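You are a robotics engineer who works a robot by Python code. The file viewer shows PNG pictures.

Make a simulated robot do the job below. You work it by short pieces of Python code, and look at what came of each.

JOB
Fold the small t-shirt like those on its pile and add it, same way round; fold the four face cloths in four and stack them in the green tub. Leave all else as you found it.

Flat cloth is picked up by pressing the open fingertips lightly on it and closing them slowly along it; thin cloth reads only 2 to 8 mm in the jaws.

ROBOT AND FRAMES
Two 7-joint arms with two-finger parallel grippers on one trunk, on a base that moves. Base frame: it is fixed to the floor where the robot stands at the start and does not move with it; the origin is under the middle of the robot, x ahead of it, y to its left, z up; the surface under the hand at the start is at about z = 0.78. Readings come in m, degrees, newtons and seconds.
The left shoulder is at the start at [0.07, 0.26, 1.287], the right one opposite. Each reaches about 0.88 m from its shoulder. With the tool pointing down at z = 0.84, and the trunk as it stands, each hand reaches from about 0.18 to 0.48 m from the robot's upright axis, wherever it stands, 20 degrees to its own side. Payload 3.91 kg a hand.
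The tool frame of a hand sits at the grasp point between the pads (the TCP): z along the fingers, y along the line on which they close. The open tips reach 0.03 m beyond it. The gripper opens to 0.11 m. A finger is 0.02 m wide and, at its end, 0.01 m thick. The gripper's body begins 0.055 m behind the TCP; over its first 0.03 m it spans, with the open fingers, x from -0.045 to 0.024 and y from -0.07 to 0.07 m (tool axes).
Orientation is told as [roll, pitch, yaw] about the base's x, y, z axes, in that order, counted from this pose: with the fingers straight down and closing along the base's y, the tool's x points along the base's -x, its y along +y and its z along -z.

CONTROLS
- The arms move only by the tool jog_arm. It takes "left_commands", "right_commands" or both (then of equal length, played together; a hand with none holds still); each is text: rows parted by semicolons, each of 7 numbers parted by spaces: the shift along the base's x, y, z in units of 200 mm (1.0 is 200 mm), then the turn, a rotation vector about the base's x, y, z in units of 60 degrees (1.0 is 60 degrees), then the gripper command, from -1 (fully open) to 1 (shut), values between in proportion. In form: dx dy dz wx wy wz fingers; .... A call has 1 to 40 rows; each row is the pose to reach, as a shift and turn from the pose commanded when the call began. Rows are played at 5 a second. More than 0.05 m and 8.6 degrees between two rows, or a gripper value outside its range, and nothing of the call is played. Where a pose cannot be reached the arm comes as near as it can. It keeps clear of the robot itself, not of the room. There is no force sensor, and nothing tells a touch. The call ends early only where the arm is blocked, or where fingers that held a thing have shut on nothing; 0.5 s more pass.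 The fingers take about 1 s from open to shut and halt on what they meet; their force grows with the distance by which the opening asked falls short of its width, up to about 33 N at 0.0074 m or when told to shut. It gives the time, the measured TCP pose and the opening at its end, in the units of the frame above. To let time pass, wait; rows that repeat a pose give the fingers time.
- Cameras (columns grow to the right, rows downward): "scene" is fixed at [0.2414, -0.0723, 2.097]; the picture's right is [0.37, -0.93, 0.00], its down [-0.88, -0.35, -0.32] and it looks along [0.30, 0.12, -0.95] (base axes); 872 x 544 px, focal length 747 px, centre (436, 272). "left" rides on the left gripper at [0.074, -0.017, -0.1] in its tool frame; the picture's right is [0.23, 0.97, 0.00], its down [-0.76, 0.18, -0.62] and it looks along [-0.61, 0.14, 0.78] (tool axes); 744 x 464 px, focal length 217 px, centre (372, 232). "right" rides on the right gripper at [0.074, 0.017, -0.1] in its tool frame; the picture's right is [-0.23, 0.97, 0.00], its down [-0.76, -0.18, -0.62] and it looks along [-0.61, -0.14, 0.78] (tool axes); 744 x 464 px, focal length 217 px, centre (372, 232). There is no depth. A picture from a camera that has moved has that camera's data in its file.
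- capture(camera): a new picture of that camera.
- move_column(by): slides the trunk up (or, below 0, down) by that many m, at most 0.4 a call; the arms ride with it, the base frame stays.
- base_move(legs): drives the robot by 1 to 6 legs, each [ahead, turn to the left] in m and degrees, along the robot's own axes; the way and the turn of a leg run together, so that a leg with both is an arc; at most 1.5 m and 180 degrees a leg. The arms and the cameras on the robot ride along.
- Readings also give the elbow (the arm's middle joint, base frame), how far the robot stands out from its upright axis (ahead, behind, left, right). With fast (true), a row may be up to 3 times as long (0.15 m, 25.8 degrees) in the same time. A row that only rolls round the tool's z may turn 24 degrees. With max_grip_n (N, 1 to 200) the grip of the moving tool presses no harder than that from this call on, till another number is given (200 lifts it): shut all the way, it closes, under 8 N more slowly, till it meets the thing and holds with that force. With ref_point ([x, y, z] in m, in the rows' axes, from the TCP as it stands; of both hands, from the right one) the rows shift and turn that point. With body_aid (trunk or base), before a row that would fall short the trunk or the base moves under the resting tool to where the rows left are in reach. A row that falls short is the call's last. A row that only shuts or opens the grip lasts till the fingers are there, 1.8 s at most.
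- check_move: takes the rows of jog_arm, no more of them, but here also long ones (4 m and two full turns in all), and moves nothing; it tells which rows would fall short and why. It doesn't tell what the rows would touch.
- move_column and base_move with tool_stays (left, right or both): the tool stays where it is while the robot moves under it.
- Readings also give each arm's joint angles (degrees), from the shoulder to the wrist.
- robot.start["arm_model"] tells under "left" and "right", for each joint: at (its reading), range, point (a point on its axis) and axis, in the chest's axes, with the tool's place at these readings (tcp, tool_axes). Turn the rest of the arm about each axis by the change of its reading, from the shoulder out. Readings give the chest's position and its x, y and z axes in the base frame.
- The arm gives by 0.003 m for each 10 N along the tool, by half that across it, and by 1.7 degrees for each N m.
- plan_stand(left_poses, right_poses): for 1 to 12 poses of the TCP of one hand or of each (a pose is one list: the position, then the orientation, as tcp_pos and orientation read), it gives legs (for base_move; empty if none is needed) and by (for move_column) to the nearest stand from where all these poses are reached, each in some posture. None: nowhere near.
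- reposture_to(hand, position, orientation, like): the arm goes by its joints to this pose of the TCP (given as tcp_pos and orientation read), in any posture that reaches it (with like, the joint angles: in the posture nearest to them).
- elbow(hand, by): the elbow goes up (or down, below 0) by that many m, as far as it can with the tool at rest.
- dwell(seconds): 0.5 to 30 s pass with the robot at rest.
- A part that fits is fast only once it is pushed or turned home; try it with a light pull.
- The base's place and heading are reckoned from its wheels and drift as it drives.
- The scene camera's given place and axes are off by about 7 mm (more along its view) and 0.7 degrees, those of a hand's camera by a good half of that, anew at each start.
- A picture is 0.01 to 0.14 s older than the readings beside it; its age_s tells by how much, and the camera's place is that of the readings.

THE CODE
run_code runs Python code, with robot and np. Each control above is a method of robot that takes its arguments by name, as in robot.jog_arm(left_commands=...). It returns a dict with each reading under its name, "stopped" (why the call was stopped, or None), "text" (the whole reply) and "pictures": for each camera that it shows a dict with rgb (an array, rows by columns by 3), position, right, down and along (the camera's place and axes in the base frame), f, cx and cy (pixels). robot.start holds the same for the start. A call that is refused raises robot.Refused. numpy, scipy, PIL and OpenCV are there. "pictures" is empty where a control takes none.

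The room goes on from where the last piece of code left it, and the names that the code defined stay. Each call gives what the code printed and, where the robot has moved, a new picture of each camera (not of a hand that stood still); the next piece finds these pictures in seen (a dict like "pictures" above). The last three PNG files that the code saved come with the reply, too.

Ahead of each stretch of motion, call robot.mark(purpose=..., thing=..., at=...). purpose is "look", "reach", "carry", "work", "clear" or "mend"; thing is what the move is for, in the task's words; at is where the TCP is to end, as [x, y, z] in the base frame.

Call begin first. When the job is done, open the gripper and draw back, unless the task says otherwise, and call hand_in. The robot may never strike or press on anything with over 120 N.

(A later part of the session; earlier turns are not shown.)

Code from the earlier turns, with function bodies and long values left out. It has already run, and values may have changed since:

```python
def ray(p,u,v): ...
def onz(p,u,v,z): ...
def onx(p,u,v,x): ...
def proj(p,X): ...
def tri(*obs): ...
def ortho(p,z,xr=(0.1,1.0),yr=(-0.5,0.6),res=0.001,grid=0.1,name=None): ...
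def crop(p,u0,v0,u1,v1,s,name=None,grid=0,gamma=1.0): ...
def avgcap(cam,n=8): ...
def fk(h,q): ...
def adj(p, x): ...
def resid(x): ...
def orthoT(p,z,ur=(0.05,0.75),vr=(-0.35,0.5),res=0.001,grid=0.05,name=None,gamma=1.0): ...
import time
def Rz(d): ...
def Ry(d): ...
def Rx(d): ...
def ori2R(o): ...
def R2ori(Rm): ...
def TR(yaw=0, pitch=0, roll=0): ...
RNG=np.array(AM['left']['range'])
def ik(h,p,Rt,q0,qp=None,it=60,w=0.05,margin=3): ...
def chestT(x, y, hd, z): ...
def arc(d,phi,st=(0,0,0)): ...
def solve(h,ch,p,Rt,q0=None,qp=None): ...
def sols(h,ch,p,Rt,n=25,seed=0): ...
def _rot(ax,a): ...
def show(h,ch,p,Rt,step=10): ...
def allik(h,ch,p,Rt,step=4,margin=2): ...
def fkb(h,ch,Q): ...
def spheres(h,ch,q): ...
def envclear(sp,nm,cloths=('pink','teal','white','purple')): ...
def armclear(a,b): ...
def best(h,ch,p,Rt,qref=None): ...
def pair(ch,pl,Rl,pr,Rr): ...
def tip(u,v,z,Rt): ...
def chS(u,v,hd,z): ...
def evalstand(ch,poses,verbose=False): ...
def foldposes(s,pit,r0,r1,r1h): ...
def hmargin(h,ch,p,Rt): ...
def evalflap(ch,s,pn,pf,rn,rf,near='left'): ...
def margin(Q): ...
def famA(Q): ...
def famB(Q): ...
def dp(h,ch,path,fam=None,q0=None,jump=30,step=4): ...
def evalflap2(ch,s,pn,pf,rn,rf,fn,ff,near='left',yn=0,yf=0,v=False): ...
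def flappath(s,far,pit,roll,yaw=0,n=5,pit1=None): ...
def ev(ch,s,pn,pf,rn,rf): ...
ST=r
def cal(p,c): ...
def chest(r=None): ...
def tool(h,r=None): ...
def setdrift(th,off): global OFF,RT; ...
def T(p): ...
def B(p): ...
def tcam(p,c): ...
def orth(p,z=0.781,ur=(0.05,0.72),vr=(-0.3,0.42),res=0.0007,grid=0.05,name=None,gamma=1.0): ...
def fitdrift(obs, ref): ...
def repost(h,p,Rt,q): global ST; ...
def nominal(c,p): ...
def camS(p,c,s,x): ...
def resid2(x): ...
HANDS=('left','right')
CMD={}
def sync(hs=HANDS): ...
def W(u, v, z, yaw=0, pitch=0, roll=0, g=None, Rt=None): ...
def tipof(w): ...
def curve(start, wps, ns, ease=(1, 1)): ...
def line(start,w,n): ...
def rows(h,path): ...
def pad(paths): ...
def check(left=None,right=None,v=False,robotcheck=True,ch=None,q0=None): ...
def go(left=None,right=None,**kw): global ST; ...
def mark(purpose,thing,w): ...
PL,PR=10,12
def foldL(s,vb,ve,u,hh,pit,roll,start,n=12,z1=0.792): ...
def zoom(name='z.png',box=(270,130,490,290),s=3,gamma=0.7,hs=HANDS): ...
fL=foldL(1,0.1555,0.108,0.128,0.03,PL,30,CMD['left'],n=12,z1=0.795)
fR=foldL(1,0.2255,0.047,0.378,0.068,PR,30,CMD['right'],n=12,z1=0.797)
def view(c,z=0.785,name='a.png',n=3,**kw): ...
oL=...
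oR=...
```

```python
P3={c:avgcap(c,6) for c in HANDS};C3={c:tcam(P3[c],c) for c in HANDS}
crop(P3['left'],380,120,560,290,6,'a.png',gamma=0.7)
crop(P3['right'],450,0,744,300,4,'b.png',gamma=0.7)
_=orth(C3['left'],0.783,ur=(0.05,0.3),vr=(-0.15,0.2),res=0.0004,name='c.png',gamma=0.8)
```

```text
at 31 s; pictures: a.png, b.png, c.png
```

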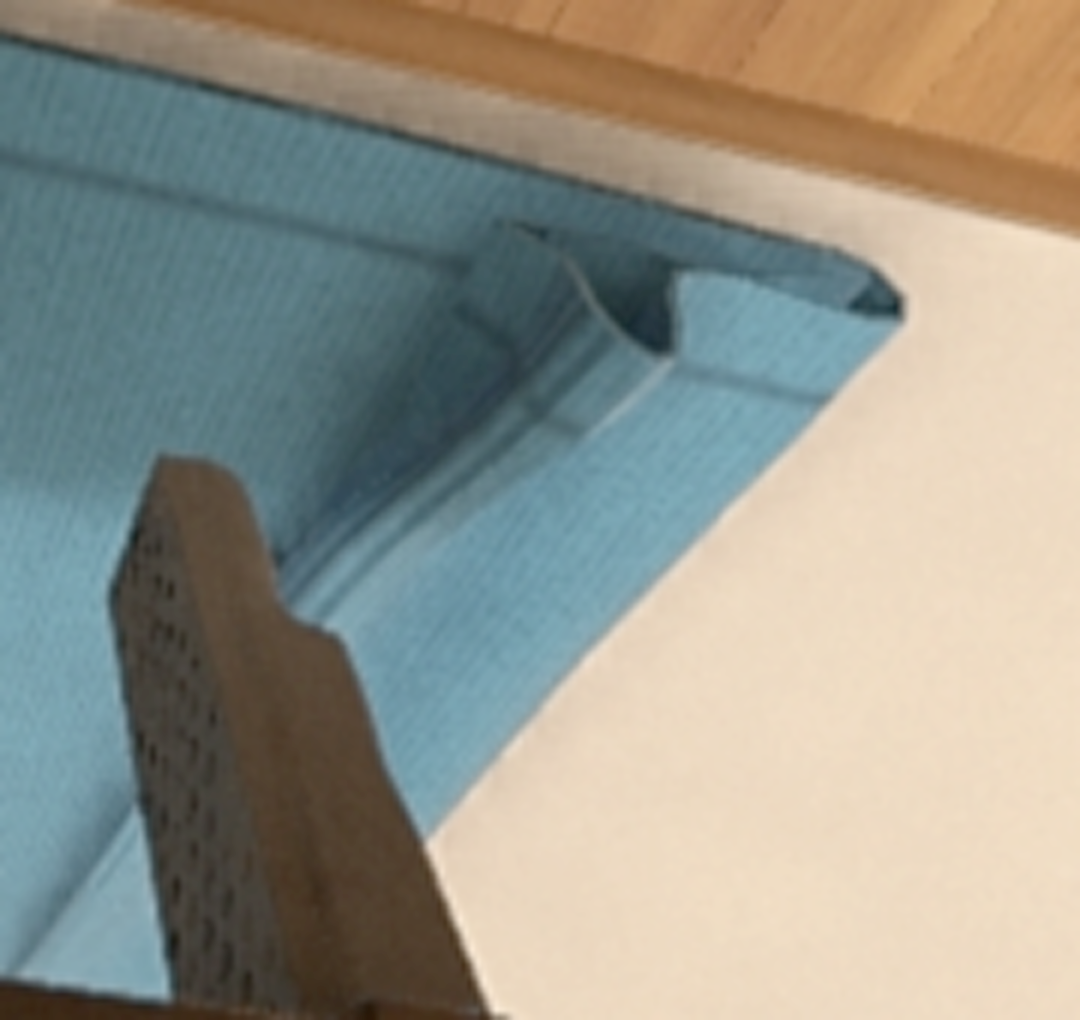

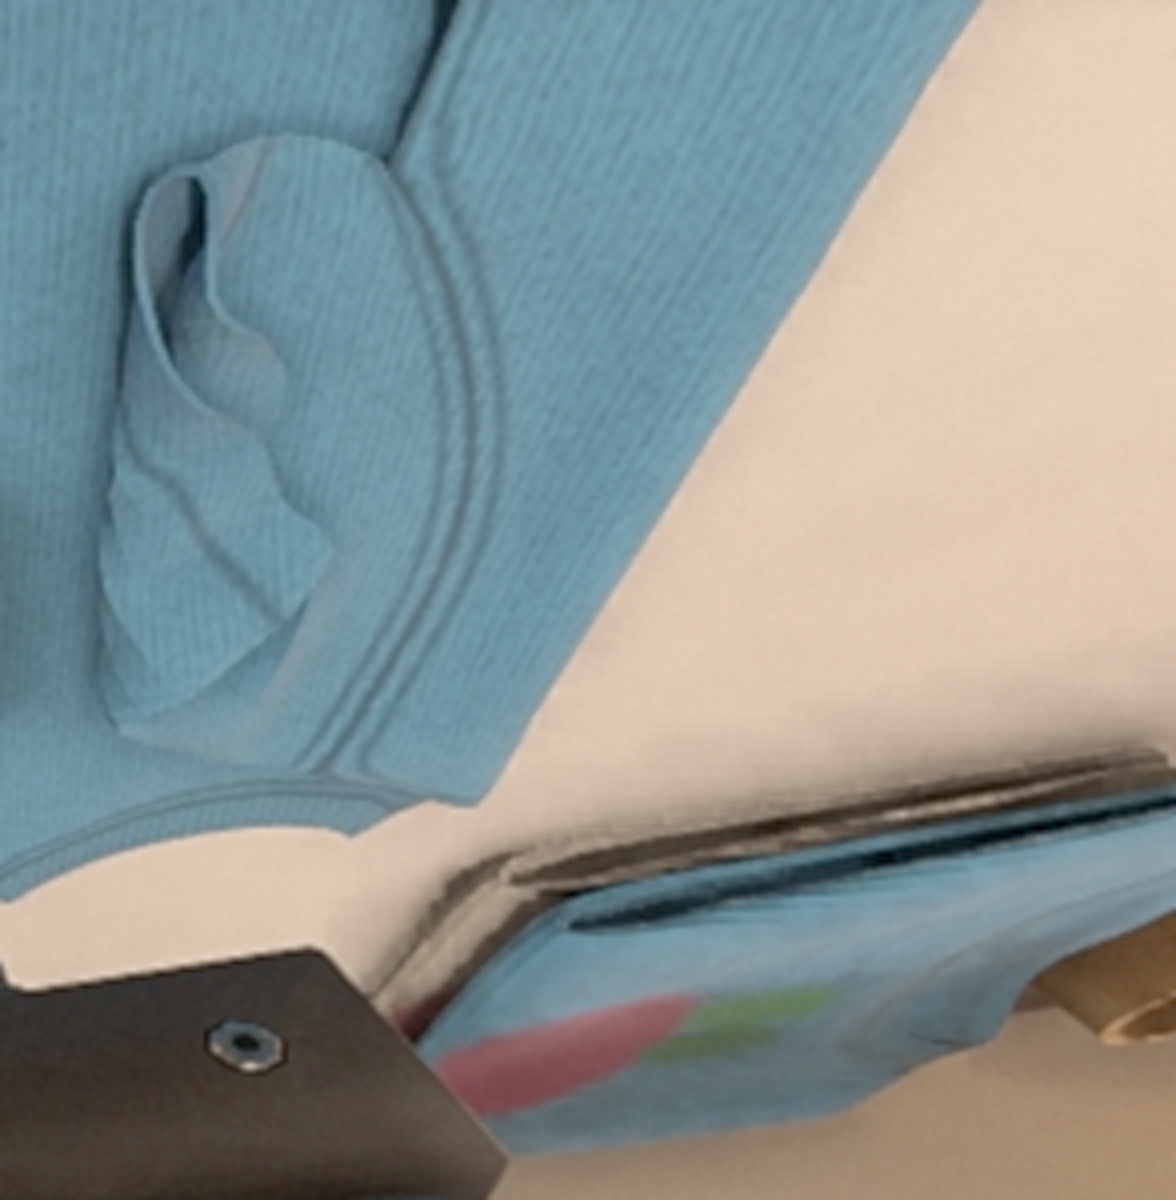

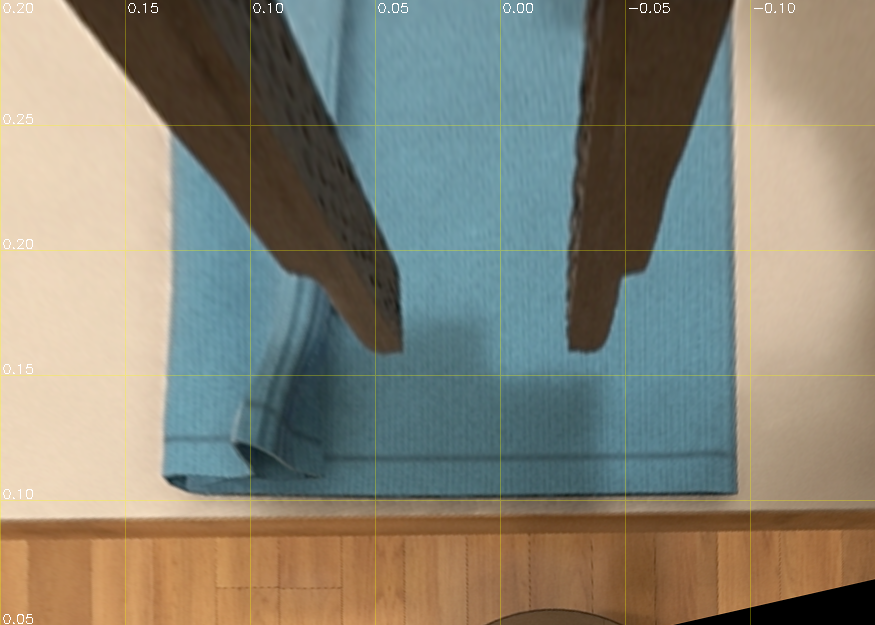

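```python
sL=curve(CMD['left'],[W(0.128,0.09,0.825,0,PL,0,0.0),W(0.128,0.115,0.7905,0,PL,0,0.0),W(0.128,0.045,0.7895,0,PL,0,0.0),W(0.128,-0.01,0.815,0,PL,0,0.03)],[5,3,6,4])
sR=curve(CMD['right'],[W(0.385,0.055,0.83,0,PR,0,0.0),W(0.385,0.082,0.7915,0,PR,0,0.0),W(0.385,-0.02,0.7905,0,PR,0,0.0),W(0.38,-0.08,0.82,0,PR,0,0.03)],[5,3,6,4])
_=check(sL,sR,robotcheck=False)
mark('work','small t-shirt',sR[-1])
r=go(sL,sR)
q=view('scene',0.787,'a.png',ur=(0.1,0.55),vr=(-0.22,0.3),res=0.0005,gamma=0.8)
```

```text
left 18 rows, step 0.024 0.0 margin 17 env (0.084, 'table', 'body', 8) end [  9.  -6. -75.  88.   0. -88.  42.]
right 18 rows, step 0.034 0.0 margin 22 env (0.071, 'teal', 'j6', 3) end [ -5.   6.   2. 103.  -6. -88.  38.]
arms (0.086, 'body', 'fore', 17)
left tip [ 0.1286 -0.0098  0.8152] err mm [0.6 0.2 0.2] deg [-0.1 -0.   0.2] gap 0.03 [8.2, -6.3, -76.6, 87.4, 10.3, -88.1, 33.7]
right tip [ 0.3793 -0.0801  0.8198] err mm [-0.6 -0.1 -0.1] deg [-0.   0.3  0. ] gap 0.03 [-1.4, 5.4, 12.3, 100.1, -50.4, -88.3, 72.0]
t 35.4 chest z 1.4001
at 35 s; pictures: scene, right, left, a.png
```

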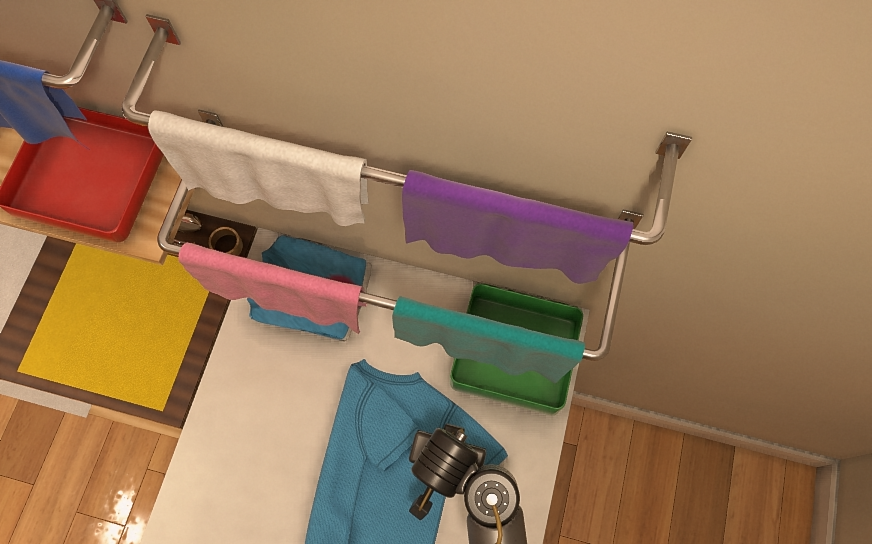

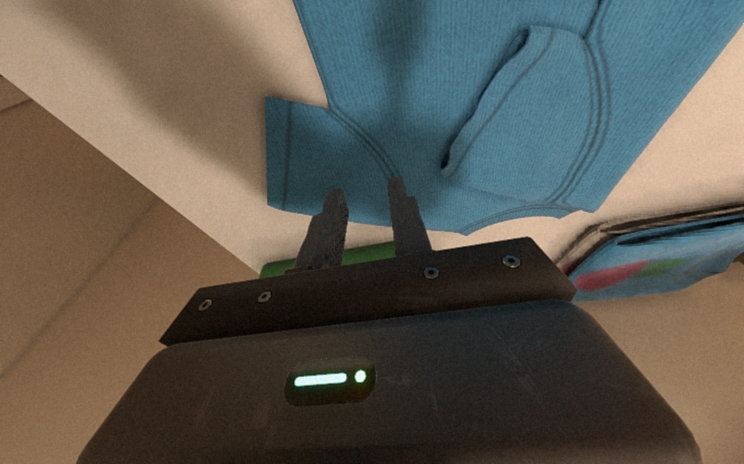

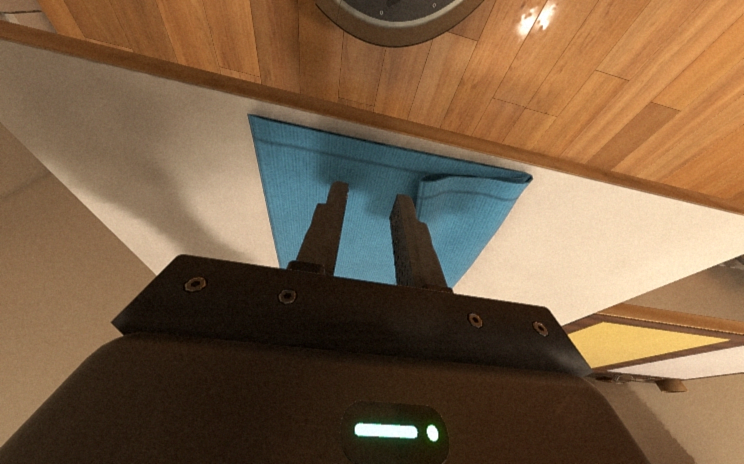

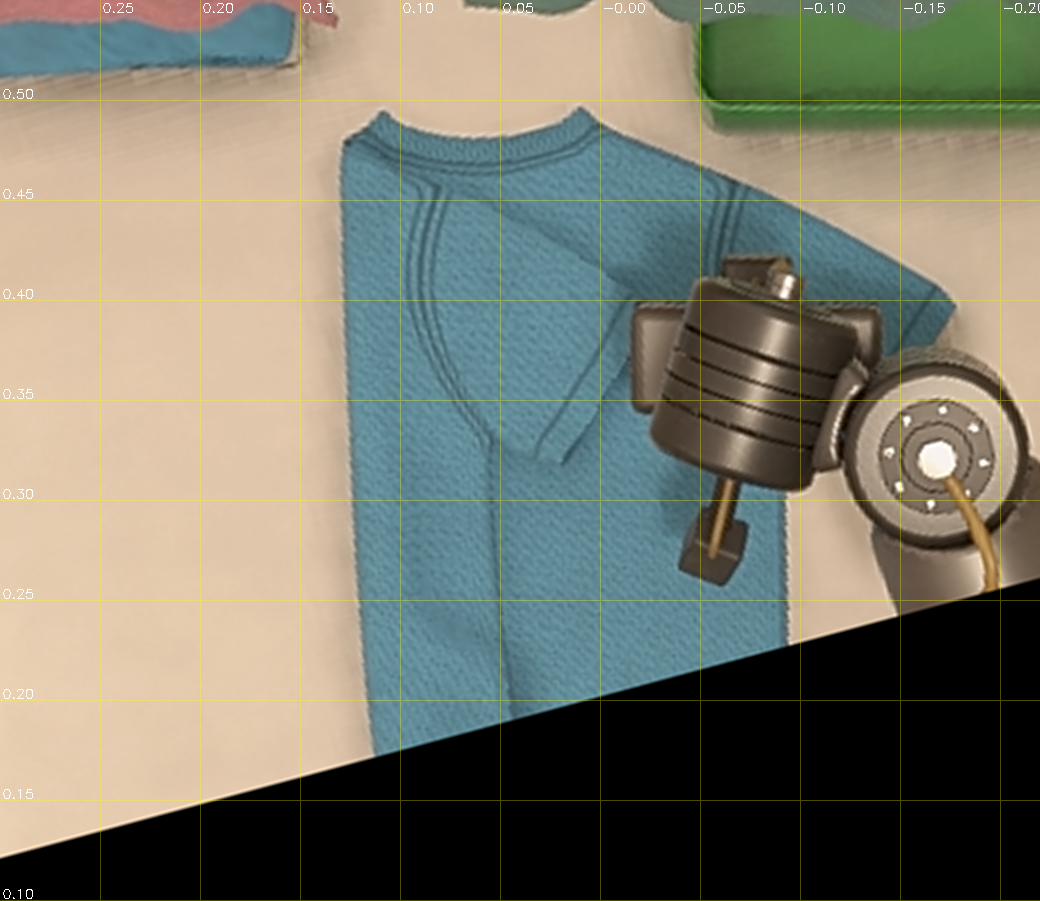

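```python
P3={c:avgcap(c,4) for c in HANDS};C3={c:tcam(P3[c],c) for c in HANDS}
_=orth(C3['left'],0.783,ur=(0.05,0.3),vr=(-0.15,0.2),res=0.0004,name='a.png',gamma=0.8)
_=orth(C3['right'],0.783,ur=(0.25,0.55),vr=(-0.22,0.2),res=0.0004,name='b.png',gamma=0.8)
```

```text
at 35 s; pictures: a.png, b.png
```

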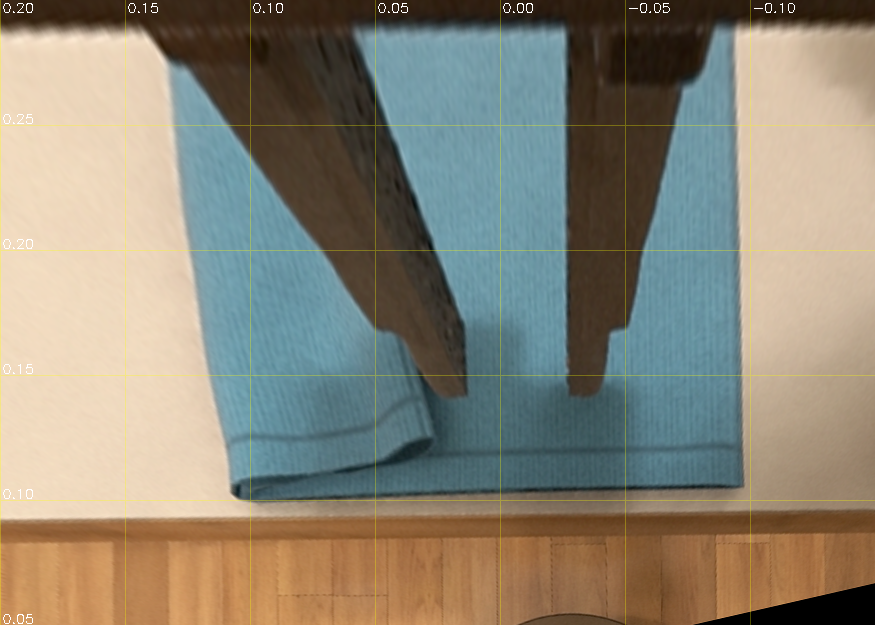

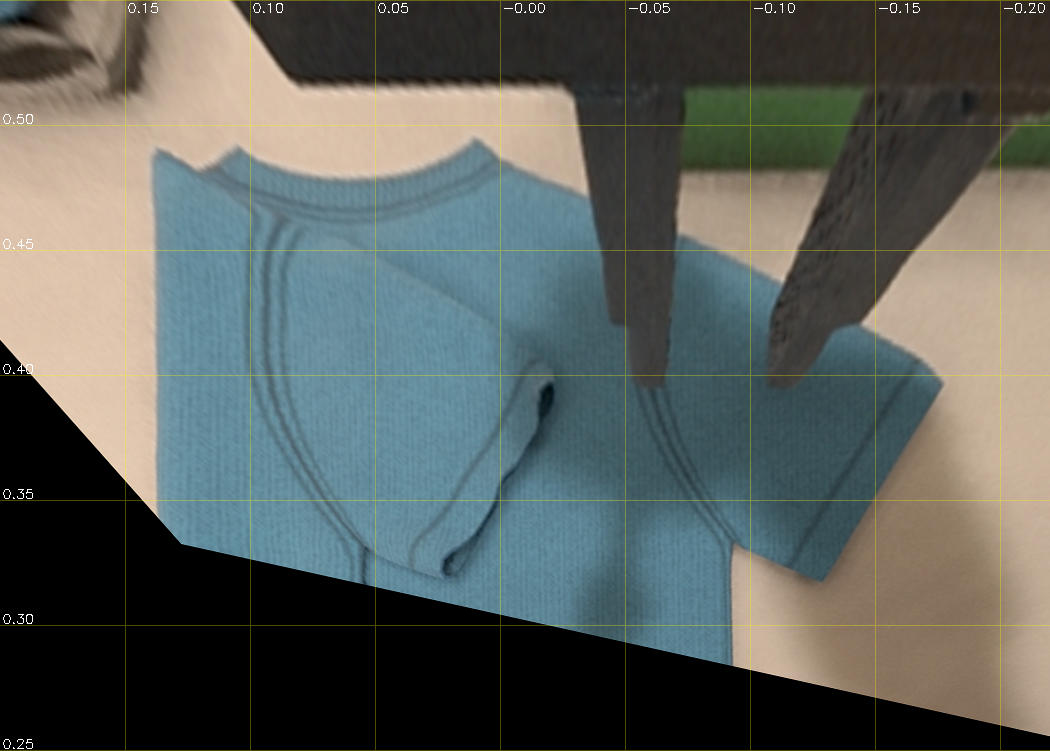

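```python
aL=curve(CMD['left'],[W(0.13,-0.068,0.795,0,PL,0,0.035),W(0.13,-0.0735,0.7812,0,PL,0)],[4,3]);aR=curve(CMD['right'],[W(0.378,-0.13,0.796,0,PR,0,0.04),W(0.378,-0.135,0.7812,0,PR,0)],[4,3])
cL=line(aL[-1],W(0.13,-0.0575,0.7817,0,PL,0,0.0),5);cR=line(aR[-1],W(0.378,-0.1165,0.7815,0,PR,0,0.0),5)
fL=foldL(-1,-0.0575,-0.016,0.13,0.028,PL,15,cL[-1],n=12,z1=0.794);fR=foldL(-1,-0.1165,0.063,0.378,0.068,PR,20,cR[-1],n=12,z1=0.799)
_=check(aL+cL+fL,aR+cR+fR)
mark('reach','small t-shirt',aR[-1])
r=go(aL,aR)
mark('work','small t-shirt',cR[-1])
r=go(cL+[cL[-1]],cR+[cR[-1]]);zoom()
```

```text
left 24 rows, step 0.021 1.5 margin 9 env (0.073, 'table', 'body', 23) end [  4.  -5. -55.  85. -36. -73.  60.]
right 24 rows, step 0.028 2.0 margin 11 env (0.071, 'table', 'body', 23) end [ 23.   6. -40.  70.   1. -98.  64.]
arms (0.075, 'body', 'fore', 7)
left hand would fall short: row 1, 2, 3, 4, 5, 6, 7, 8, 9, 10, 11, 12, 13, 14, 15, 16, 17, 18, 19 (row 1: the arm would meet the robot's body; short by 0.004 m and 0.0 degrees; another posture of the arm reaches the last pose; with body_aid the robot looks for a place from which the rows are in reach)
left tip [ 0.1287 -0.0136  0.8138] err mm [-1.3 59.9 32.6] deg [-0.1 -0.   0.2] gap 0.03 [8.2, -6.7, -77.0, 86.6, 10.4, -87.8, 34.0]
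right tip [ 0.379  -0.0872  0.8169] err mm [ 1.1 47.8 35.8] deg [-0.   0.3  0. ] gap 0.033 [-2.0, 5.8, 12.9, 100.0, -50.4, -87.5, 71.6]
t 36.2 chest z 1.4001
left tip [0.1285 0.0018 0.8139] err mm [-1.4 59.3 32.3] deg [-0.2  0.1  0.2] gap 0.0 [7.8, -5.2, -75.1, 88.5, 9.7, -88.0, 32.7]
right tip [ 0.379  -0.0693  0.8176] err mm [ 1.1 47.3 36.2] deg [-0.1  0.3 -0.1] gap 0.0 [-0.7, 6.4, 9.1, 99.0, -48.6, -88.1, 73.5]
t 37.5 chest z 1.4001
at 38 s; pictures: scene, right, left, z.png
```

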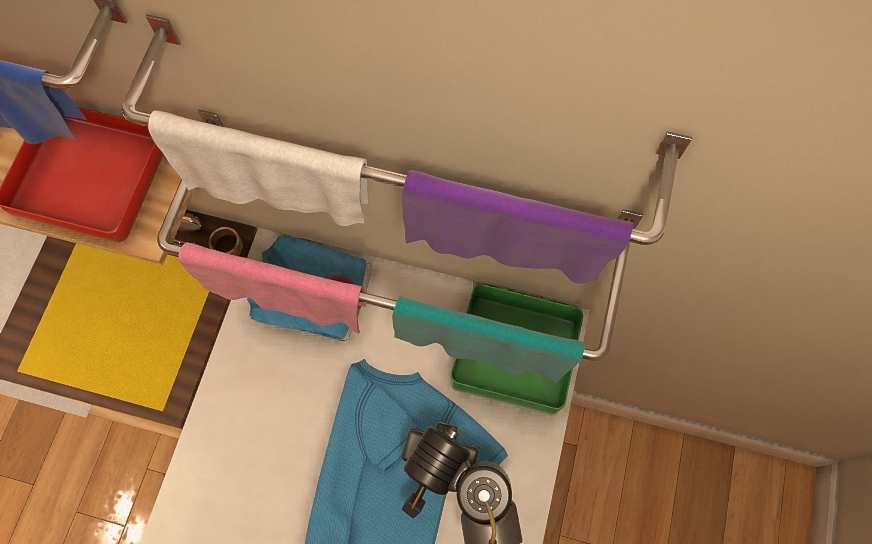

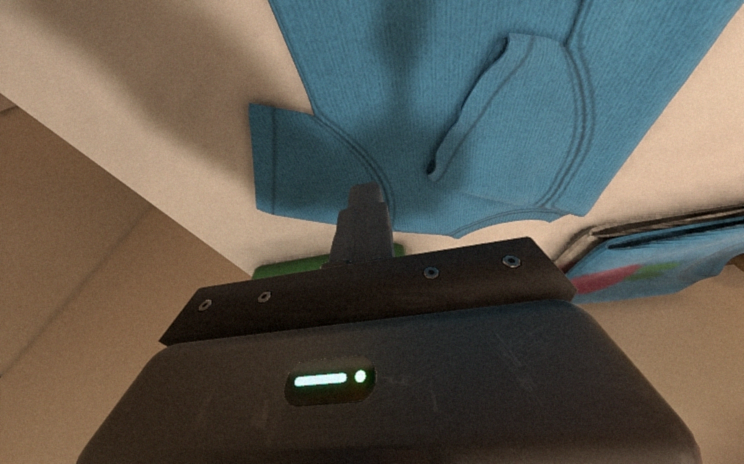

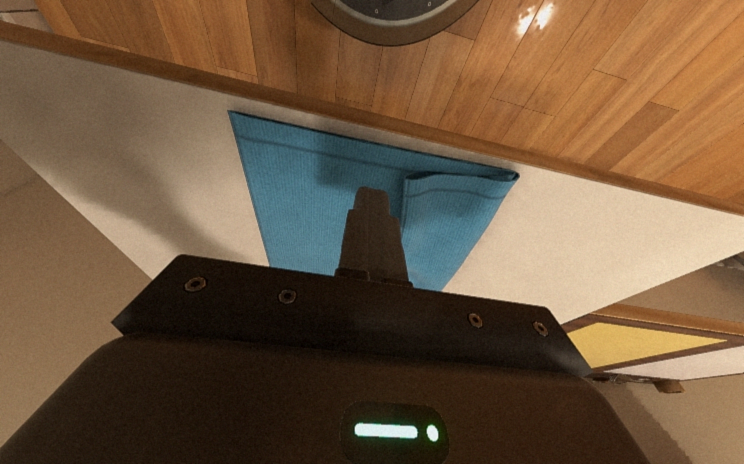

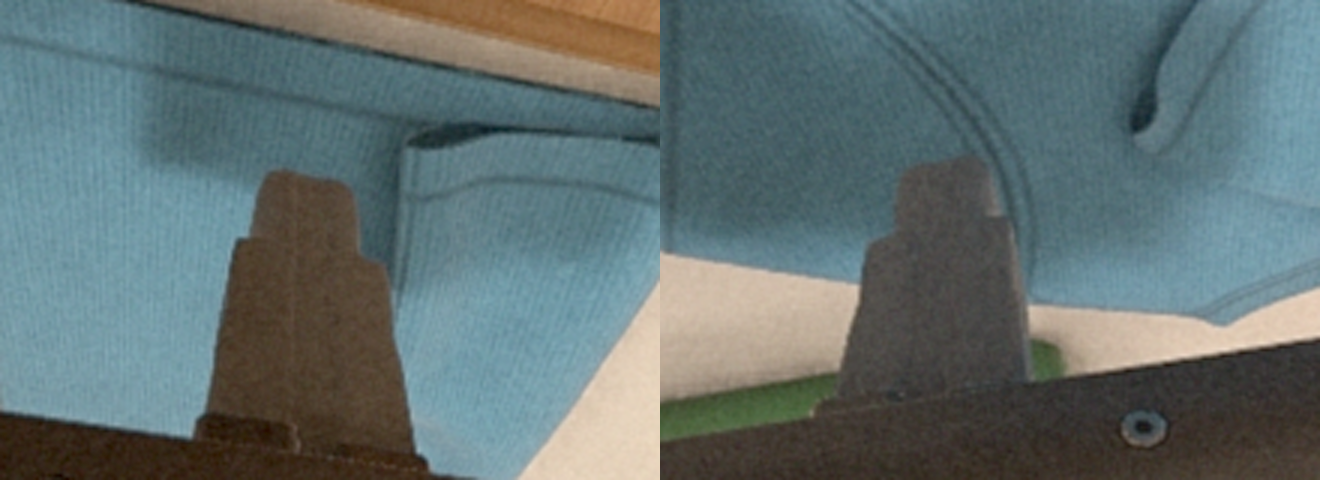

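```python
print(r['text'])
sync();CMD['left']=CMD['left'][:2]+(0.0,);CMD['right']=CMD['right'][:2]+(0.0,)
_go=go
def go(left=None,right=None,force=False,**kw):
    paths=pad({h:p for h,p in (('left',left),('right',right)) if p})
    t=robot.check_move(**{h+'_commands':rows(h,p) for h,p in paths.items()})['text']
    if 'every row is in reach' not in t and not force: raise RuntimeError(t)
    r=_go(left,right,**kw)
    if r['stopped'] or 'short' in r['text'] or max(np.linalg.norm(tool(h)[0]-CMD[h][0]) for h in paths)>0.012:
        print(r['text']);sync(list(paths));raise RuntimeError('fell short')
    return r
def probe(h,wps,ns=None):
    p=curve(CMD[h],wps,ns or [10]*len(wps),(0,0));t=robot.check_move(**{h+'_commands':rows(h,p)})['text'];return t[:170]
for (u,v,z,yaw,pit,roll) in ((0.13,-0.0735,0.783,0,10,0),(0.13,-0.0735,0.783,0,0,0),(0.13,-0.0735,0.783,0,10,8),(0.13,-0.0735,0.783,0,0,8),(0.16,-0.0735,0.783,0,10,0),(0.16,-0.0735,0.783,0,0,0),(0.2,-0.0735,0.783,0,10,0)):
    w=W(u,v,z,yaw,pit,roll,0.035);Q,m=dp('left',chest(),[w[:2]],famA)
    print((u,v,pit,roll),None if Q is None else Q[0].round(0),probe('left',[w]))
```

```text
clock: 37.5
left_tcp_pos: [0.1214, 0.0205, 0.8435]
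left_orientation: [-0.2, -9.9, 7.5]
left_finger_gap: 0.0
left_joint angles: [7.8, -5.2, -75.1, 88.5, 9.7, -88.0, 32.7]
left_elbow: [-0.174, 0.182, 1.031]
right_tcp_pos: [0.3779, -0.0183, 0.847]
right_orientation: [-0.1, -11.7, 7.2]
right_finger_gap: 0.0
right_joint angles: [-0.7, 6.4, 9.1, 99.0, -48.6, -88.1, 73.5]
right_elbow: [0.128, -0.222, 1.024]
left joints allow a turn about the tool's z of: [110.0, -40.0]
right joints allow a turn about the tool's z of: [210.0, -280.0]
trunk travel left (down, up): [-0.91, 0.03]
robot x, y, heading: [-0.145, -0.053, 40.2]
stands out: [0.46, 0.28, 0.32, 0.4]
chest position: [-0.1447, -0.051, 1.4001]
chest axes: [[0.7605, 0.6494, -0.0001], [-0.6494, 0.7605, 0.0], [0.0001, 0.0001, 1.0]]
(0.13, -0.0735, 10, 0) [ 10. -14. -82.  72.  -5. -81.  54.] left hand would fall short: row 3, 4, 5, 6, 7, 8, 9, 10 (row 3: the arm would meet the robot's body; short by 0.008 m and 0.0 degrees; no clear posture reaches the last p
(0.13, -0.0735, 0, 0) [  7. -19. -70.  65.  -8. -86.  46.] left hand would fall short: row 2, 3, 4, 5, 6, 7, 8, 9, 10 (row 2: the arm would meet the robot's body; short by 0.006 m and 1.0 degrees; no clear posture reaches the las
(0.13, -0.0735, 10, 8) [ 13. -18. -90.  66.   2. -85.  54.] left hand would fall short: row 3, 4, 5, 6, 7, 8, 9, 10 (row 3: the arm would meet the robot's body; short by 0.009 m and 1.0 degrees; no clear posture reaches the last p
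(0.13, -0.0735, 0, 8) [ 10. -23. -78.  59.  -5. -89.  50.] left hand would fall short: row 2, 3, 4, 5, 6, 7, 8, 9, 10 (row 2: the arm would meet the robot's body; short by 0.009 m and 1.0 degrees; no clear posture reaches the las
(0.16, -0.0735, 10, 0) [ 12. -17. -79.  66.  -8. -78.  54.] left hand would fall short: row 2, 3, 4, 5, 6, 7, 8, 9, 10 (row 2: the arm would meet the robot's body; short by 0.005 m and 0.0 degrees; no clear posture reaches the las
(0.16, -0.0735, 0, 0) None left hand would fall short: row 2, 3, 4, 5, 6, 7, 8, 9, 10 (row 2: the arm would meet the robot's body; short by 0.009 m and 1.0 degrees; no clear posture reaches the las
(0.2, -0.0735, 10, 0) [ 16. -22. -75.  57. -11. -74.  54.] left hand would fall short: row 2, 3, 4, 5, 6, 7, 8, 9, 10 (row 2: the arm would meet the robot's body; short by 0.011 m and 0.0 degrees; no clear posture reaches the las
at 38 s; pictures: scene
```

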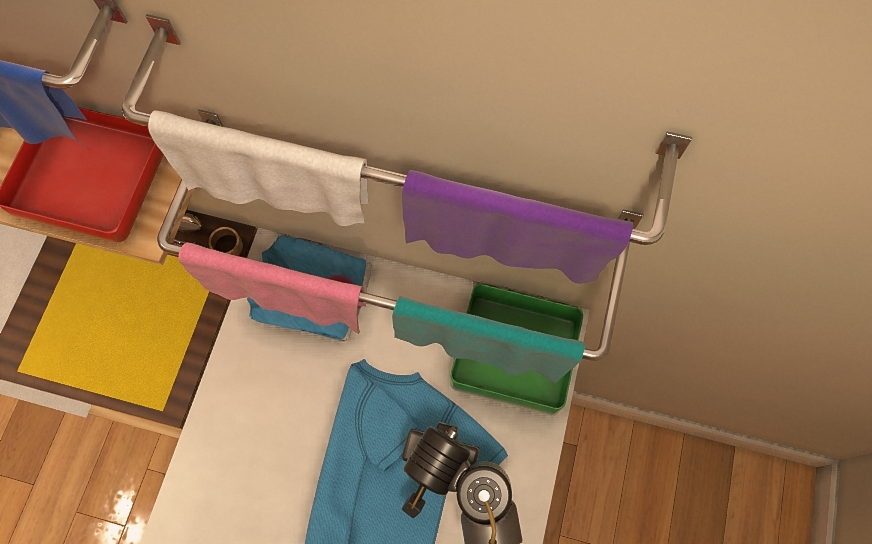

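```python
import re
data=[]
for h,wl in (('left',[(0.1,0.81,10),(0.16,0.83,10),(0.2,0.88,25),(0.25,0.9,40),(0.3,0.95,50),(0.3,1.05,60),(0.05,0.83,10)]),('right',[(0.15,0.85,15),(0.22,0.85,15),(0.3,0.85,15),(0.3,0.95,40),(0.3,1.1,60),(0.1,0.85,20)])):
    for u,z,pit in wl:
        s=1 if h=='left' else -1
        if h=='left': p=curve(CMD[h],[W(u,0.08,z,0,pit,0),W(u,-0.2,z,0,pit,0)],[6,34],(0,0))
        else: p=curve(CMD[h],[W(0.38,-0.05,z+0.12,0,pit+20,0),W(u+0.1,0.1,z+0.12,0,pit+20,0),W(u+0.1,0.45,z+0.12,0,pit+20,0)],[3,4,33],(0,0))
        t=robot.check_move(**{h+'_commands':rows(h,p)})['text'];m=re.search(r'\(row (\d+): ([^;]*)',t)
        if not m: print(h,u,z,'ok');continue
        i=int(m.group(1))-1;Q,_=dp(h,chest(),[CMD[h][:2]]+[w[:2] for w in p[:i]],lambda Q:np.abs(Q-ST[h+'_joint angles']).max(1)<15,np.array(ST[h+'_joint angles']),jump=50)
        print(h,u,z,pit,i,m.group(2),None if Q is None else Q[-1].round(0))
```

```text
left 0.1 0.81 10 24 the arm would meet the robot's body [  8.  -6. -83.  88.   8. -88.  42.]
left 0.16 0.83 10 18 the arm would meet the robot's body [  9.  -7. -68.  88.   6. -90.  30.]
left 0.2 0.88 25 21 the arm would meet the robot's body [ 20.  -6. -85.  93.   8. -85.  46.]
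left 0.25 0.9 40 25 the arm would meet the robot's body [  34.  -12. -105.   86.   16.  -77.   62.]
left 0.3 0.95 50 25 the arm would meet the robot's body [  41.  -15. -111.   85.   29.  -75.   58.]
left 0.3 1.05 60 24 the arm would meet the other arm [  61.  -17. -113.  100.   -5.  -88.  102.]
left 0.05 0.83 10 28 the arm would meet the robot's body [  9.  -7. -94.  92.   7. -93.  54.]
right 0.15 0.85 15 5 joint 6 at its end (1 is at the shoulder) [  22.   30.  -63.  127.   -4. -113.   98.]
right 0.22 0.85 15 30 the arm would meet the robot's body [ 47. -18. -64.  53.  -2. -93.  94.]
right 0.3 0.85 15 31 the arm would meet the robot's body [ 56. -19. -58.  35. -12. -79.  98.]
right 0.3 0.95 40 2 joint 5, 6 at its end (1 is at the shoulder) [   1.   18.  -11.  136.  -71. -110.  114.]
right 0.3 1.1 60 1 joint 4, 6 at its end (1 is at the shoulder) None
right 0.1 0.85 20 4 joint 6 at its end (1 is at the shoulder) [  15.   35.  -50.  128.  -22. -107.  106.]
at 38 s; pictures: scene
```

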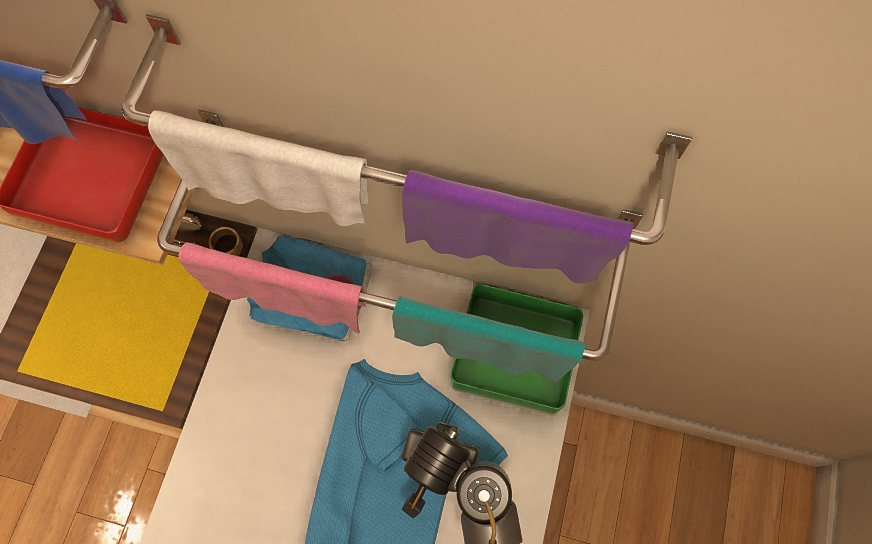

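```python
def margin(Q):
    j2=np.maximum(-19,-6.5-0.4*np.maximum(0,Q[:,0]-21))
    return np.minimum(np.minimum(np.minimum(Q-RNG[:,0],RNG[:,1]-Q).min(1),Q[:,3]-15),(Q[:,1]-j2)*2)
def fam(Q): return (Q[:,5]<0)&(np.abs(Q[:,2])<115)&(Q[:,0]<75)&(np.abs(Q[:,6])<160)
def evalpaths(ch,pl,pr,env=False,jump=45,step=6):
    out=[];Qs={}
    for h,p in (('left',pl),('right',pr)):
        if not p:continue
        Q,m=dp(h,ch,[w[:2] for w in p],fam,jump=jump,step=step)
        if Q is None:return [-30,-30,0],None
        out.append(m);Qs[h]=Q
    ac=min(armclear(spheres('left',ch,a),spheres('right',ch,b))[0] for a,b in zip(Qs['left'],Qs['right'])) if pl and pr else 1
    return out+[ac],Qs
def sc_(r): return min(*r[:-1],r[-1]*300)
def rflap(pn,pf): return ([W(0.13,v,z,0,pn,r_) for v,z,r_ in ((-0.074,0.782,0),(-0.035,0.815,-5),(-0.016,0.794,-10),(0.04,0.795,10))],[W(0.378,v,z,0,pf,r_) for v,z,r_ in ((-0.135,0.782,0),(-0.03,0.855,-8),(0.063,0.798,-15),(0.14,0.795,0))])
def third(lean,p0,p1,yl=-90,yr=90):
    pts=((0.467,0.785,0),(0.39,0.89,0.3),(0.25,0.9,0.7),(0.15,0.80,1),(0.10,0.80,1))
    return [W(u,0.112,z,yl,p0+(p1-p0)*k,-lean) for u,z,k in pts],[W(u,-0.006,z,yr,p0+(p1-p0)*k,lean) for u,z,k in pts]
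cur=(-0.1497+0.0003,-0.0339-0.003,33.2);print(chest()[0],np.degrees(np.arctan2(chest()[1][1,0],chest()[1][0,0])))
c_,R_=chest();cur=(c_[0],c_[1],np.degrees(np.arctan2(R_[1,0],R_[0,0])))
for d in (0,0.04,-0.04):
  for turn in (-12,-18,-24,-30):
    for z in (1.28,1.34,1.40):
        u,v,hd=arc(d,turn,cur);ch=chS(u,v,hd,z)
        a=max([evalpaths(ch,*rflap(pn,pf))[0]+[] for pn,pf in ((10,12),(20,20))],key=sc_)
        b=max([(evalpaths(ch,*third(l,p0,p1))[0],(l,p0,p1)) for l in (0,8) for p0,p1 in ((0,10),(0,25))],key=lambda r:sc_(r[0]))
        print(d,turn,z,np.round(a,3),np.round(b[0],3),b[1])
```

```text
[-0.1497 -0.0353  1.4001] 33.203961930975076
0 -12 1.28 [-30 -30   0] [-30 -30   0] (0, 0, 10)
0 -12 1.34 [4.298 9.581 0.082] [-30 -30   0] (0, 0, 10)
0 -12 1.4 [ 2.753 17.535  0.093] [-30 -30   0] (0, 0, 10)
0 -18 1.28 [2.965 1.827 0.056] [-30 -30   0] (0, 0, 10)
0 -18 1.34 [10.092 10.776  0.082] [-30 -30   0] (0, 0, 10)
0 -18 1.4 [8.656 9.726 0.093] [-30 -30   0] (0, 0, 10)
0 -24 1.28 [ 1.232 -2.687  0.059] [-30 -30   0] (0, 0, 10)
0 -24 1.34 [11.779  3.32   0.08 ] [-30 -30   0] (0, 0, 10)
0 -24 1.4 [14.871 -6.665  0.093] [-30 -30   0] (0, 0, 10)
0 -30 1.28 [-30 -30   0] [-30 -30   0] (0, 0, 10)
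0 -30 1.34 [ 10.328 -11.103   0.082] [-30 -30   0] (0, 0, 10)
0 -30 1.4 [-30 -30   0] [-30 -30   0] (0, 0, 10)
0.04 -12 1.28 [-30 -30   0] [-30 -30   0] (0, 0, 10)
0.04 -12 1.34 [1.838 7.524 0.088] [-30 -30   0] (0, 0, 10)
0.04 -12 1.4 [ 0.494 18.123  0.093] [-30 -30   0] (0, 0, 10)
0.04 -18 1.28 [-30 -30   0] [-30 -30   0] (0, 0, 10)
0.04 -18 1.34 [7.312 8.758 0.086] [-30 -30   0] (0, 0, 10)
0.04 -18 1.4 [ 5.9   13.801  0.093] [-30 -30   0] (0, 0, 10)
0.04 -24 1.28 [-30 -30   0] [-30 -30   0] (0, 0, 10)
0.04 -24 1.34 [9.006 3.907 0.085] [-30 -30   0] (0, 0, 10)
0.04 -24 1.4 [11.555  3.091  0.093] [-30 -30   0] (0, 0, 10)
0.04 -30 1.28 [-30 -30   0] [-30 -30   0] (0, 0, 10)
0.04 -30 1.34 [ 7.422 -5.337  0.084] [-30 -30   0] (0, 0, 10)
0.04 -30 1.4 [ 17.404 -12.897   0.093] [-30 -30   0] (0, 0, 10)
-0.04 -12 1.28 [3.57  2.83  0.054] [-30 -30   0] (0, 0, 10)
-0.04 -12 1.34 [ 5.326 12.337  0.075] [-30 -30   0] (0, 0, 10)
-0.04 -12 1.4 [ 4.405 15.645  0.093] [-30 -30   0] (0, 0, 10)
-0.04 -18 1.28 [5.93  5.207 0.059] [-30 -30   0] (0, 0, 10)
-0.04 -18 1.34 [11.431 10.627  0.08 ] [-30 -30   0] (0, 0, 10)
-0.04 -18 1.4 [10.768 -1.758  0.09 ] [-30 -30   0] (0, 0, 10)
-0.04 -24 1.28 [4.021 2.18  0.055] [-30 -30   0] (0, 0, 10)
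-0.04 -24 1.34 [14.596 -4.344  0.08 ] [-30 -30   0] (0, 0, 10)
-0.04 -24 1.4 [-30 -30   0] [-30 -30   0] (0, 0, 10)
-0.04 -30 1.28 [-30 -30   0] [-30 -30   0] (0, 0, 10)
-0.04 -30 1.34 [-30 -30   0] [-30 -30   0] (0, 0, 10)
-0.04 -30 1.4 [-30 -30   0] [-30 -30   0] (0, 0, 10)
at 38 s; pictures: none, as the robot has not moved
```

```python
print(ST['clock'],{h:(tipof(CMD[h]).round(4),CMD[h][2]) for h in HANDS})
def perpose(h,ch,path):
    o=[]
    for w in path:
        Q=allik(h,ch,*w[:2],step=4,margin=0)
        if len(Q):Q=Q[fam(Q)]
        o.append(None if not len(Q) else (round(margin(Q).max()),Q[margin(Q).argmax()].round(0).tolist()))
    return o
for d,turn,z in ((0,-18,1.34),(0.04,-24,1.34),(0.06,-24,1.3)):
    u,v,hd=arc(d,turn,cur);ch=chS(u,v,hd,z)
    for l,p0,p1 in ((8,10,20),(0,20,20)):
        pl,pr=third(l,p0,p1);print(d,turn,z,l,p0,p1)
        for a in perpose('left',ch,pl):print('   L',a)
        for a in perpose('right',ch,pr):print('   R',a)
```

```text
37.5 {'left': (array([0.1285, 0.0018, 0.8139]), 0.0), 'right': (array([ 0.379 , -0.0693,  0.8176]), 0.0)}
0 -18 1.34 8 10 20
   L (7, [49.0, -14.0, -25.0, 22.0, -30.0, -57.0, -50.0])
   L (20, [73.0, 7.0, -95.0, 76.0, -64.0, -21.0, 50.0])
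   L (10, [10.0, 2.0, -42.0, 116.0, 27.0, -105.0, -86.0])
   L (28, [-6.0, 10.0, -30.0, 116.0, -53.0, -81.0, -18.0])
   L (23, [-7.0, 16.0, -63.0, 121.0, 61.0, -79.0, -102.0])
   R (35, [70.0, 12.0, -112.0, 62.0, -47.0, -12.0, 66.0])
   R (12, [19.0, 1.0, -30.0, 101.0, 27.0, -103.0, -70.0])
   R (8, [7.0, 8.0, -43.0, 124.0, 0.0, -107.0, -30.0])
   R (22, [19.0, 21.0, -84.0, 117.0, -3.0, -93.0, 14.0])
   R (18, [24.0, 19.0, -98.0, 118.0, -1.0, -97.0, 26.0])
0 -18 1.34 0 20 20
   L (16, [50.0, -7.0, -59.0, 38.0, -40.0, -48.0, -14.0])
   L (19, [75.0, 4.0, -101.0, 81.0, -65.0, -31.0, 58.0])
   L (11, [11.0, 4.0, -43.0, 117.0, 1.0, -104.0, -62.0])
   L (27, [7.0, 20.0, -64.0, 116.0, -1.0, -88.0, -38.0])
   L (24, [1.0, 19.0, -51.0, 120.0, -53.0, -90.0, 2.0])
   R (33, [38.0, 10.0, -46.0, 65.0, -49.0, -68.0, 14.0])
   R (12, [20.0, 5.0, -36.0, 102.0, 2.0, -103.0, -42.0])
   R (1, [18.0, 13.0, -59.0, 121.0, 7.0, -114.0, -22.0])
   R (13, [18.0, 17.0, -83.0, 113.0, 2.0, -102.0, 6.0])
   R (10, [18.0, 15.0, -90.0, 115.0, -4.0, -105.0, 18.0])
0.04 -24 1.34 8 10 20
   L (26, [60.0, 3.0, -85.0, 48.0, -57.0, -21.0, 26.0])
   L (15, [70.0, 16.0, -92.0, 92.0, -69.0, -28.0, 62.0])
   L (10, [-1.0, 3.0, -34.0, 126.0, 7.0, -105.0, -70.0])
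   L (22, [4.0, 24.0, -80.0, 122.0, 61.0, -81.0, -78.0])
   L (18, [14.0, 28.0, -73.0, 126.0, -66.0, -84.0, 46.0])
   R (32, [67.0, 9.0, -105.0, 65.0, -51.0, -18.0, 62.0])
   R (13, [73.0, 15.0, -99.0, 99.0, -71.0, -32.0, 90.0])
   R (7, [4.0, 5.0, -45.0, 125.0, -9.0, -108.0, -26.0])
   R (21, [22.0, 19.0, -92.0, 117.0, -4.0, -94.0, 18.0])
   R (17, [26.0, 16.0, -105.0, 119.0, -4.0, -98.0, 30.0])
0.04 -24 1.34 0 20 20
   L (29, [51.0, 6.0, -74.0, 60.0, -52.0, -47.0, 18.0])
   L (16, [21.0, 2.0, -45.0, 100.0, 29.0, -99.0, -82.0])
   L (8, [6.0, 9.0, -45.0, 126.0, -4.0, -107.0, -50.0])
   L (23, [1.0, 20.0, -51.0, 121.0, -51.0, -92.0, 6.0])
   L (19, [4.0, 25.0, -66.0, 125.0, -49.0, -94.0, 18.0])
   R (30, [40.0, 7.0, -55.0, 67.0, -54.0, -67.0, 22.0])
   R (12, [19.0, 3.0, -41.0, 104.0, -3.0, -103.0, -38.0])
   R (1, [15.0, 10.0, -61.0, 122.0, -2.0, -114.0, -18.0])
   R (12, [19.0, 15.0, -89.0, 114.0, -2.0, -103.0, 10.0])
   R (9, [22.0, 12.0, -102.0, 115.0, 2.0, -106.0, 18.0])
0.06 -24 1.3 8 10 20
   L (29, [72.0, 6.0, -107.0, 66.0, -53.0, -12.0, 50.0])
   L (4, [21.0, -3.0, -36.0, 105.0, 31.0, -111.0, -90.0])
   L None
   L (13, [-18.0, 9.0, -27.0, 131.0, -51.0, -89.0, -18.0])
   L (9, [28.0, 32.0, -103.0, 135.0, -9.0, -91.0, 14.0])
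   R (32, [74.0, 12.0, -111.0, 78.0, -52.0, -18.0, 74.0])
   R (3, [16.0, -2.0, -32.0, 112.0, 12.0, -112.0, -58.0])
   R None
   R (13, [21.0, 19.0, -93.0, 125.0, -4.0, -102.0, 18.0])
   R (8, [26.0, 15.0, -107.0, 126.0, -3.0, -107.0, 30.0])
0.06 -24 1.3 0 20 20
   L (28, [70.0, 5.0, -106.0, 73.0, -55.0, -31.0, 54.0])
   L (9, [19.0, -1.0, -37.0, 109.0, 5.0, -106.0, -66.0])
   L None
   L (15, [0.0, 22.0, -59.0, 129.0, -28.0, -99.0, -10.0])
   L None
   R (25, [73.0, 6.0, -114.0, 79.0, -59.0, -32.0, 82.0])
   R (3, [19.0, 2.0, -39.0, 112.0, -5.0, -112.0, -38.0])
   R None
   R (4, [20.0, 14.0, -92.0, 122.0, 1.0, -111.0, 10.0])
   R (0, [16.0, 12.0, -94.0, 123.0, -10.0, -115.0, 22.0])
at 38 s; pictures: none, as the robot has not moved
```

```python
def third(ll,lr,p0,p1,p2):
    pts=((0.467,0.785,p0),(0.40,0.86,p1),(0.27,0.875,p1),(0.15,0.80,p2),(0.10,0.80,p2))
    o=[]
    for v,yaw,roll in ((0.112,-90,-ll),(-0.006,90,lr)):
        ws=[W(u,v,z,yaw,p,roll,0) for u,z,p in pts];o.append(ws[:1]+curve(ws[0],ws[1:],[3,3,3,1],(0,0)))
    return o
t=time.time()
for d in (0,0.04):
  for turn in (-15,-20,-25):
    for z in (1.32,1.36,1.40):
        u,v,hd=arc(d,turn,cur);ch=chS(u,v,hd,z)
        a=max([evalpaths(ch,*rflap(pn,pf))[0]+[] for pn,pf in ((10,12),(20,20))],key=sc_)
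        b=max([(evalpaths(ch,*third(ll,lr,*pp))[0],(ll,lr,pp)) for ll,lr in ((0,15),(8,8),(10,15),(15,20)) for pp in ((0,20,20),(0,30,25),(10,30,30))],key=lambda r:sc_(r[0]))
        print(d,turn,z,np.round(a,3),np.round(b[0],3),b[1])
print(time.time()-t)
```

```text
0 -15 1.32 [6.943 7.335 0.077] [ 2.505 10.465  0.064] (10, 15, (10, 30, 30))
0 -15 1.36 [ 7.15  13.609  0.091] [-30 -30   0] (0, 15, (0, 20, 20))
0 -15 1.4 [ 5.755 15.849  0.093] [-30 -30   0] (0, 15, (0, 20, 20))
0 -20 1.32 [9.483 8.273 0.069] [14.818 14.77   0.076] (15, 20, (10, 30, 30))
0 -20 1.36 [12.112 10.234  0.09 ] [ 7.97  14.872  0.052] (8, 8, (10, 30, 30))
0 -20 1.4 [10.736  5.833  0.093] [-30 -30   0] (0, 15, (0, 20, 20))
0 -25 1.32 [8.152 1.783 0.07 ] [15.909 18.469  0.076] (15, 20, (10, 30, 30))
0 -25 1.36 [15.027 -0.498  0.093] [18.543 20.087  0.076] (15, 20, (10, 30, 30))
0 -25 1.4 [ 15.899 -10.07    0.093] [ 9.459 18.697  0.052] (8, 8, (10, 30, 30))
0.04 -15 1.32 [4.346 4.948 0.079] [8.246 5.533 0.052] (0, 15, (10, 30, 30))
0.04 -15 1.36 [ 4.406 11.741  0.091] [5.079 8.706 0.05 ] (8, 8, (10, 30, 30))
0.04 -15 1.4 [ 3.085 15.588  0.093] [-30 -30   0] (0, 15, (0, 20, 20))
0.04 -20 1.32 [6.648 5.623 0.079] [10.578 11.852  0.064] (10, 15, (0, 30, 25))
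0.04 -20 1.36 [9.063 9.615 0.093] [17.545 14.948  0.076] (15, 20, (10, 30, 30))
0.04 -20 1.4 [ 7.762 11.429  0.093] [ 9.559 19.226  0.064] (10, 15, (10, 30, 30))
0.04 -25 1.32 [ 5.242 -0.348  0.079] [13.205 11.05   0.052] (0, 15, (10, 30, 30))
0.04 -25 1.36 [12.195  3.696  0.093] [17.243 17.349  0.076] (15, 20, (10, 30, 30))
0.04 -25 1.4 [12.514  0.775  0.093] [19.799 19.359  0.076] (15, 20, (10, 30, 30))
3.5980520248413086
at 38 s; pictures: none, as the robot has not moved
```

```python
mark('reach','small t-shirt',W(0.13,-0.0735,0.7812,0,PL,0))
ST=robot.base_move(legs=[[0.04,-20.5]],tool_stays='both');print(ST['text']);sync()
P3={c:avgcap(c,4) for c in HANDS};C3={c:tcam(P3[c],c) for c in HANDS}
_=orth(C3['left'],0.783,ur=(0.05,0.3),vr=(-0.15,0.2),res=0.0004,name='a.png',gamma=0.8)
_=orth(C3['right'],0.783,ur=(0.25,0.55),vr=(-0.22,0.2),res=0.0004,name='b.png',gamma=0.8)
```

```text
clock: 41.3
left_tcp_pos: [0.1219, 0.0195, 0.8443]
left_orientation: [-0.1, -10.1, 6.7]
left_finger_gap: 0.0
left_joint angles: [9.4, 7.2, -82.5, 101.8, 20.8, -92.4, 49.1]
left_elbow: [-0.075, 0.276, 1.026]
right_tcp_pos: [0.3786, -0.0207, 0.847]
right_orientation: [0.0, -11.8, 6.5]
right_finger_gap: 0.0
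right_joint angles: [10.9, 5.7, -19.0, 89.1, -46.7, -86.4, 78.6]
right_elbow: [0.147, -0.244, 1.035]
trunk travel left (down, up): [-0.91, 0.03]
robot x, y, heading: [-0.1133, -0.0299, 19.8]
stands out: [0.5, 0.28, 0.34, 0.35]
chest position: [-0.1099, -0.031, 1.3999]
chest axes: [[0.9418, 0.3362, -0.0001], [-0.3362, 0.9418, 0.0001], [0.0001, -0.0001, 1.0]]
at 41 s; pictures: scene, a.png, b.png
```

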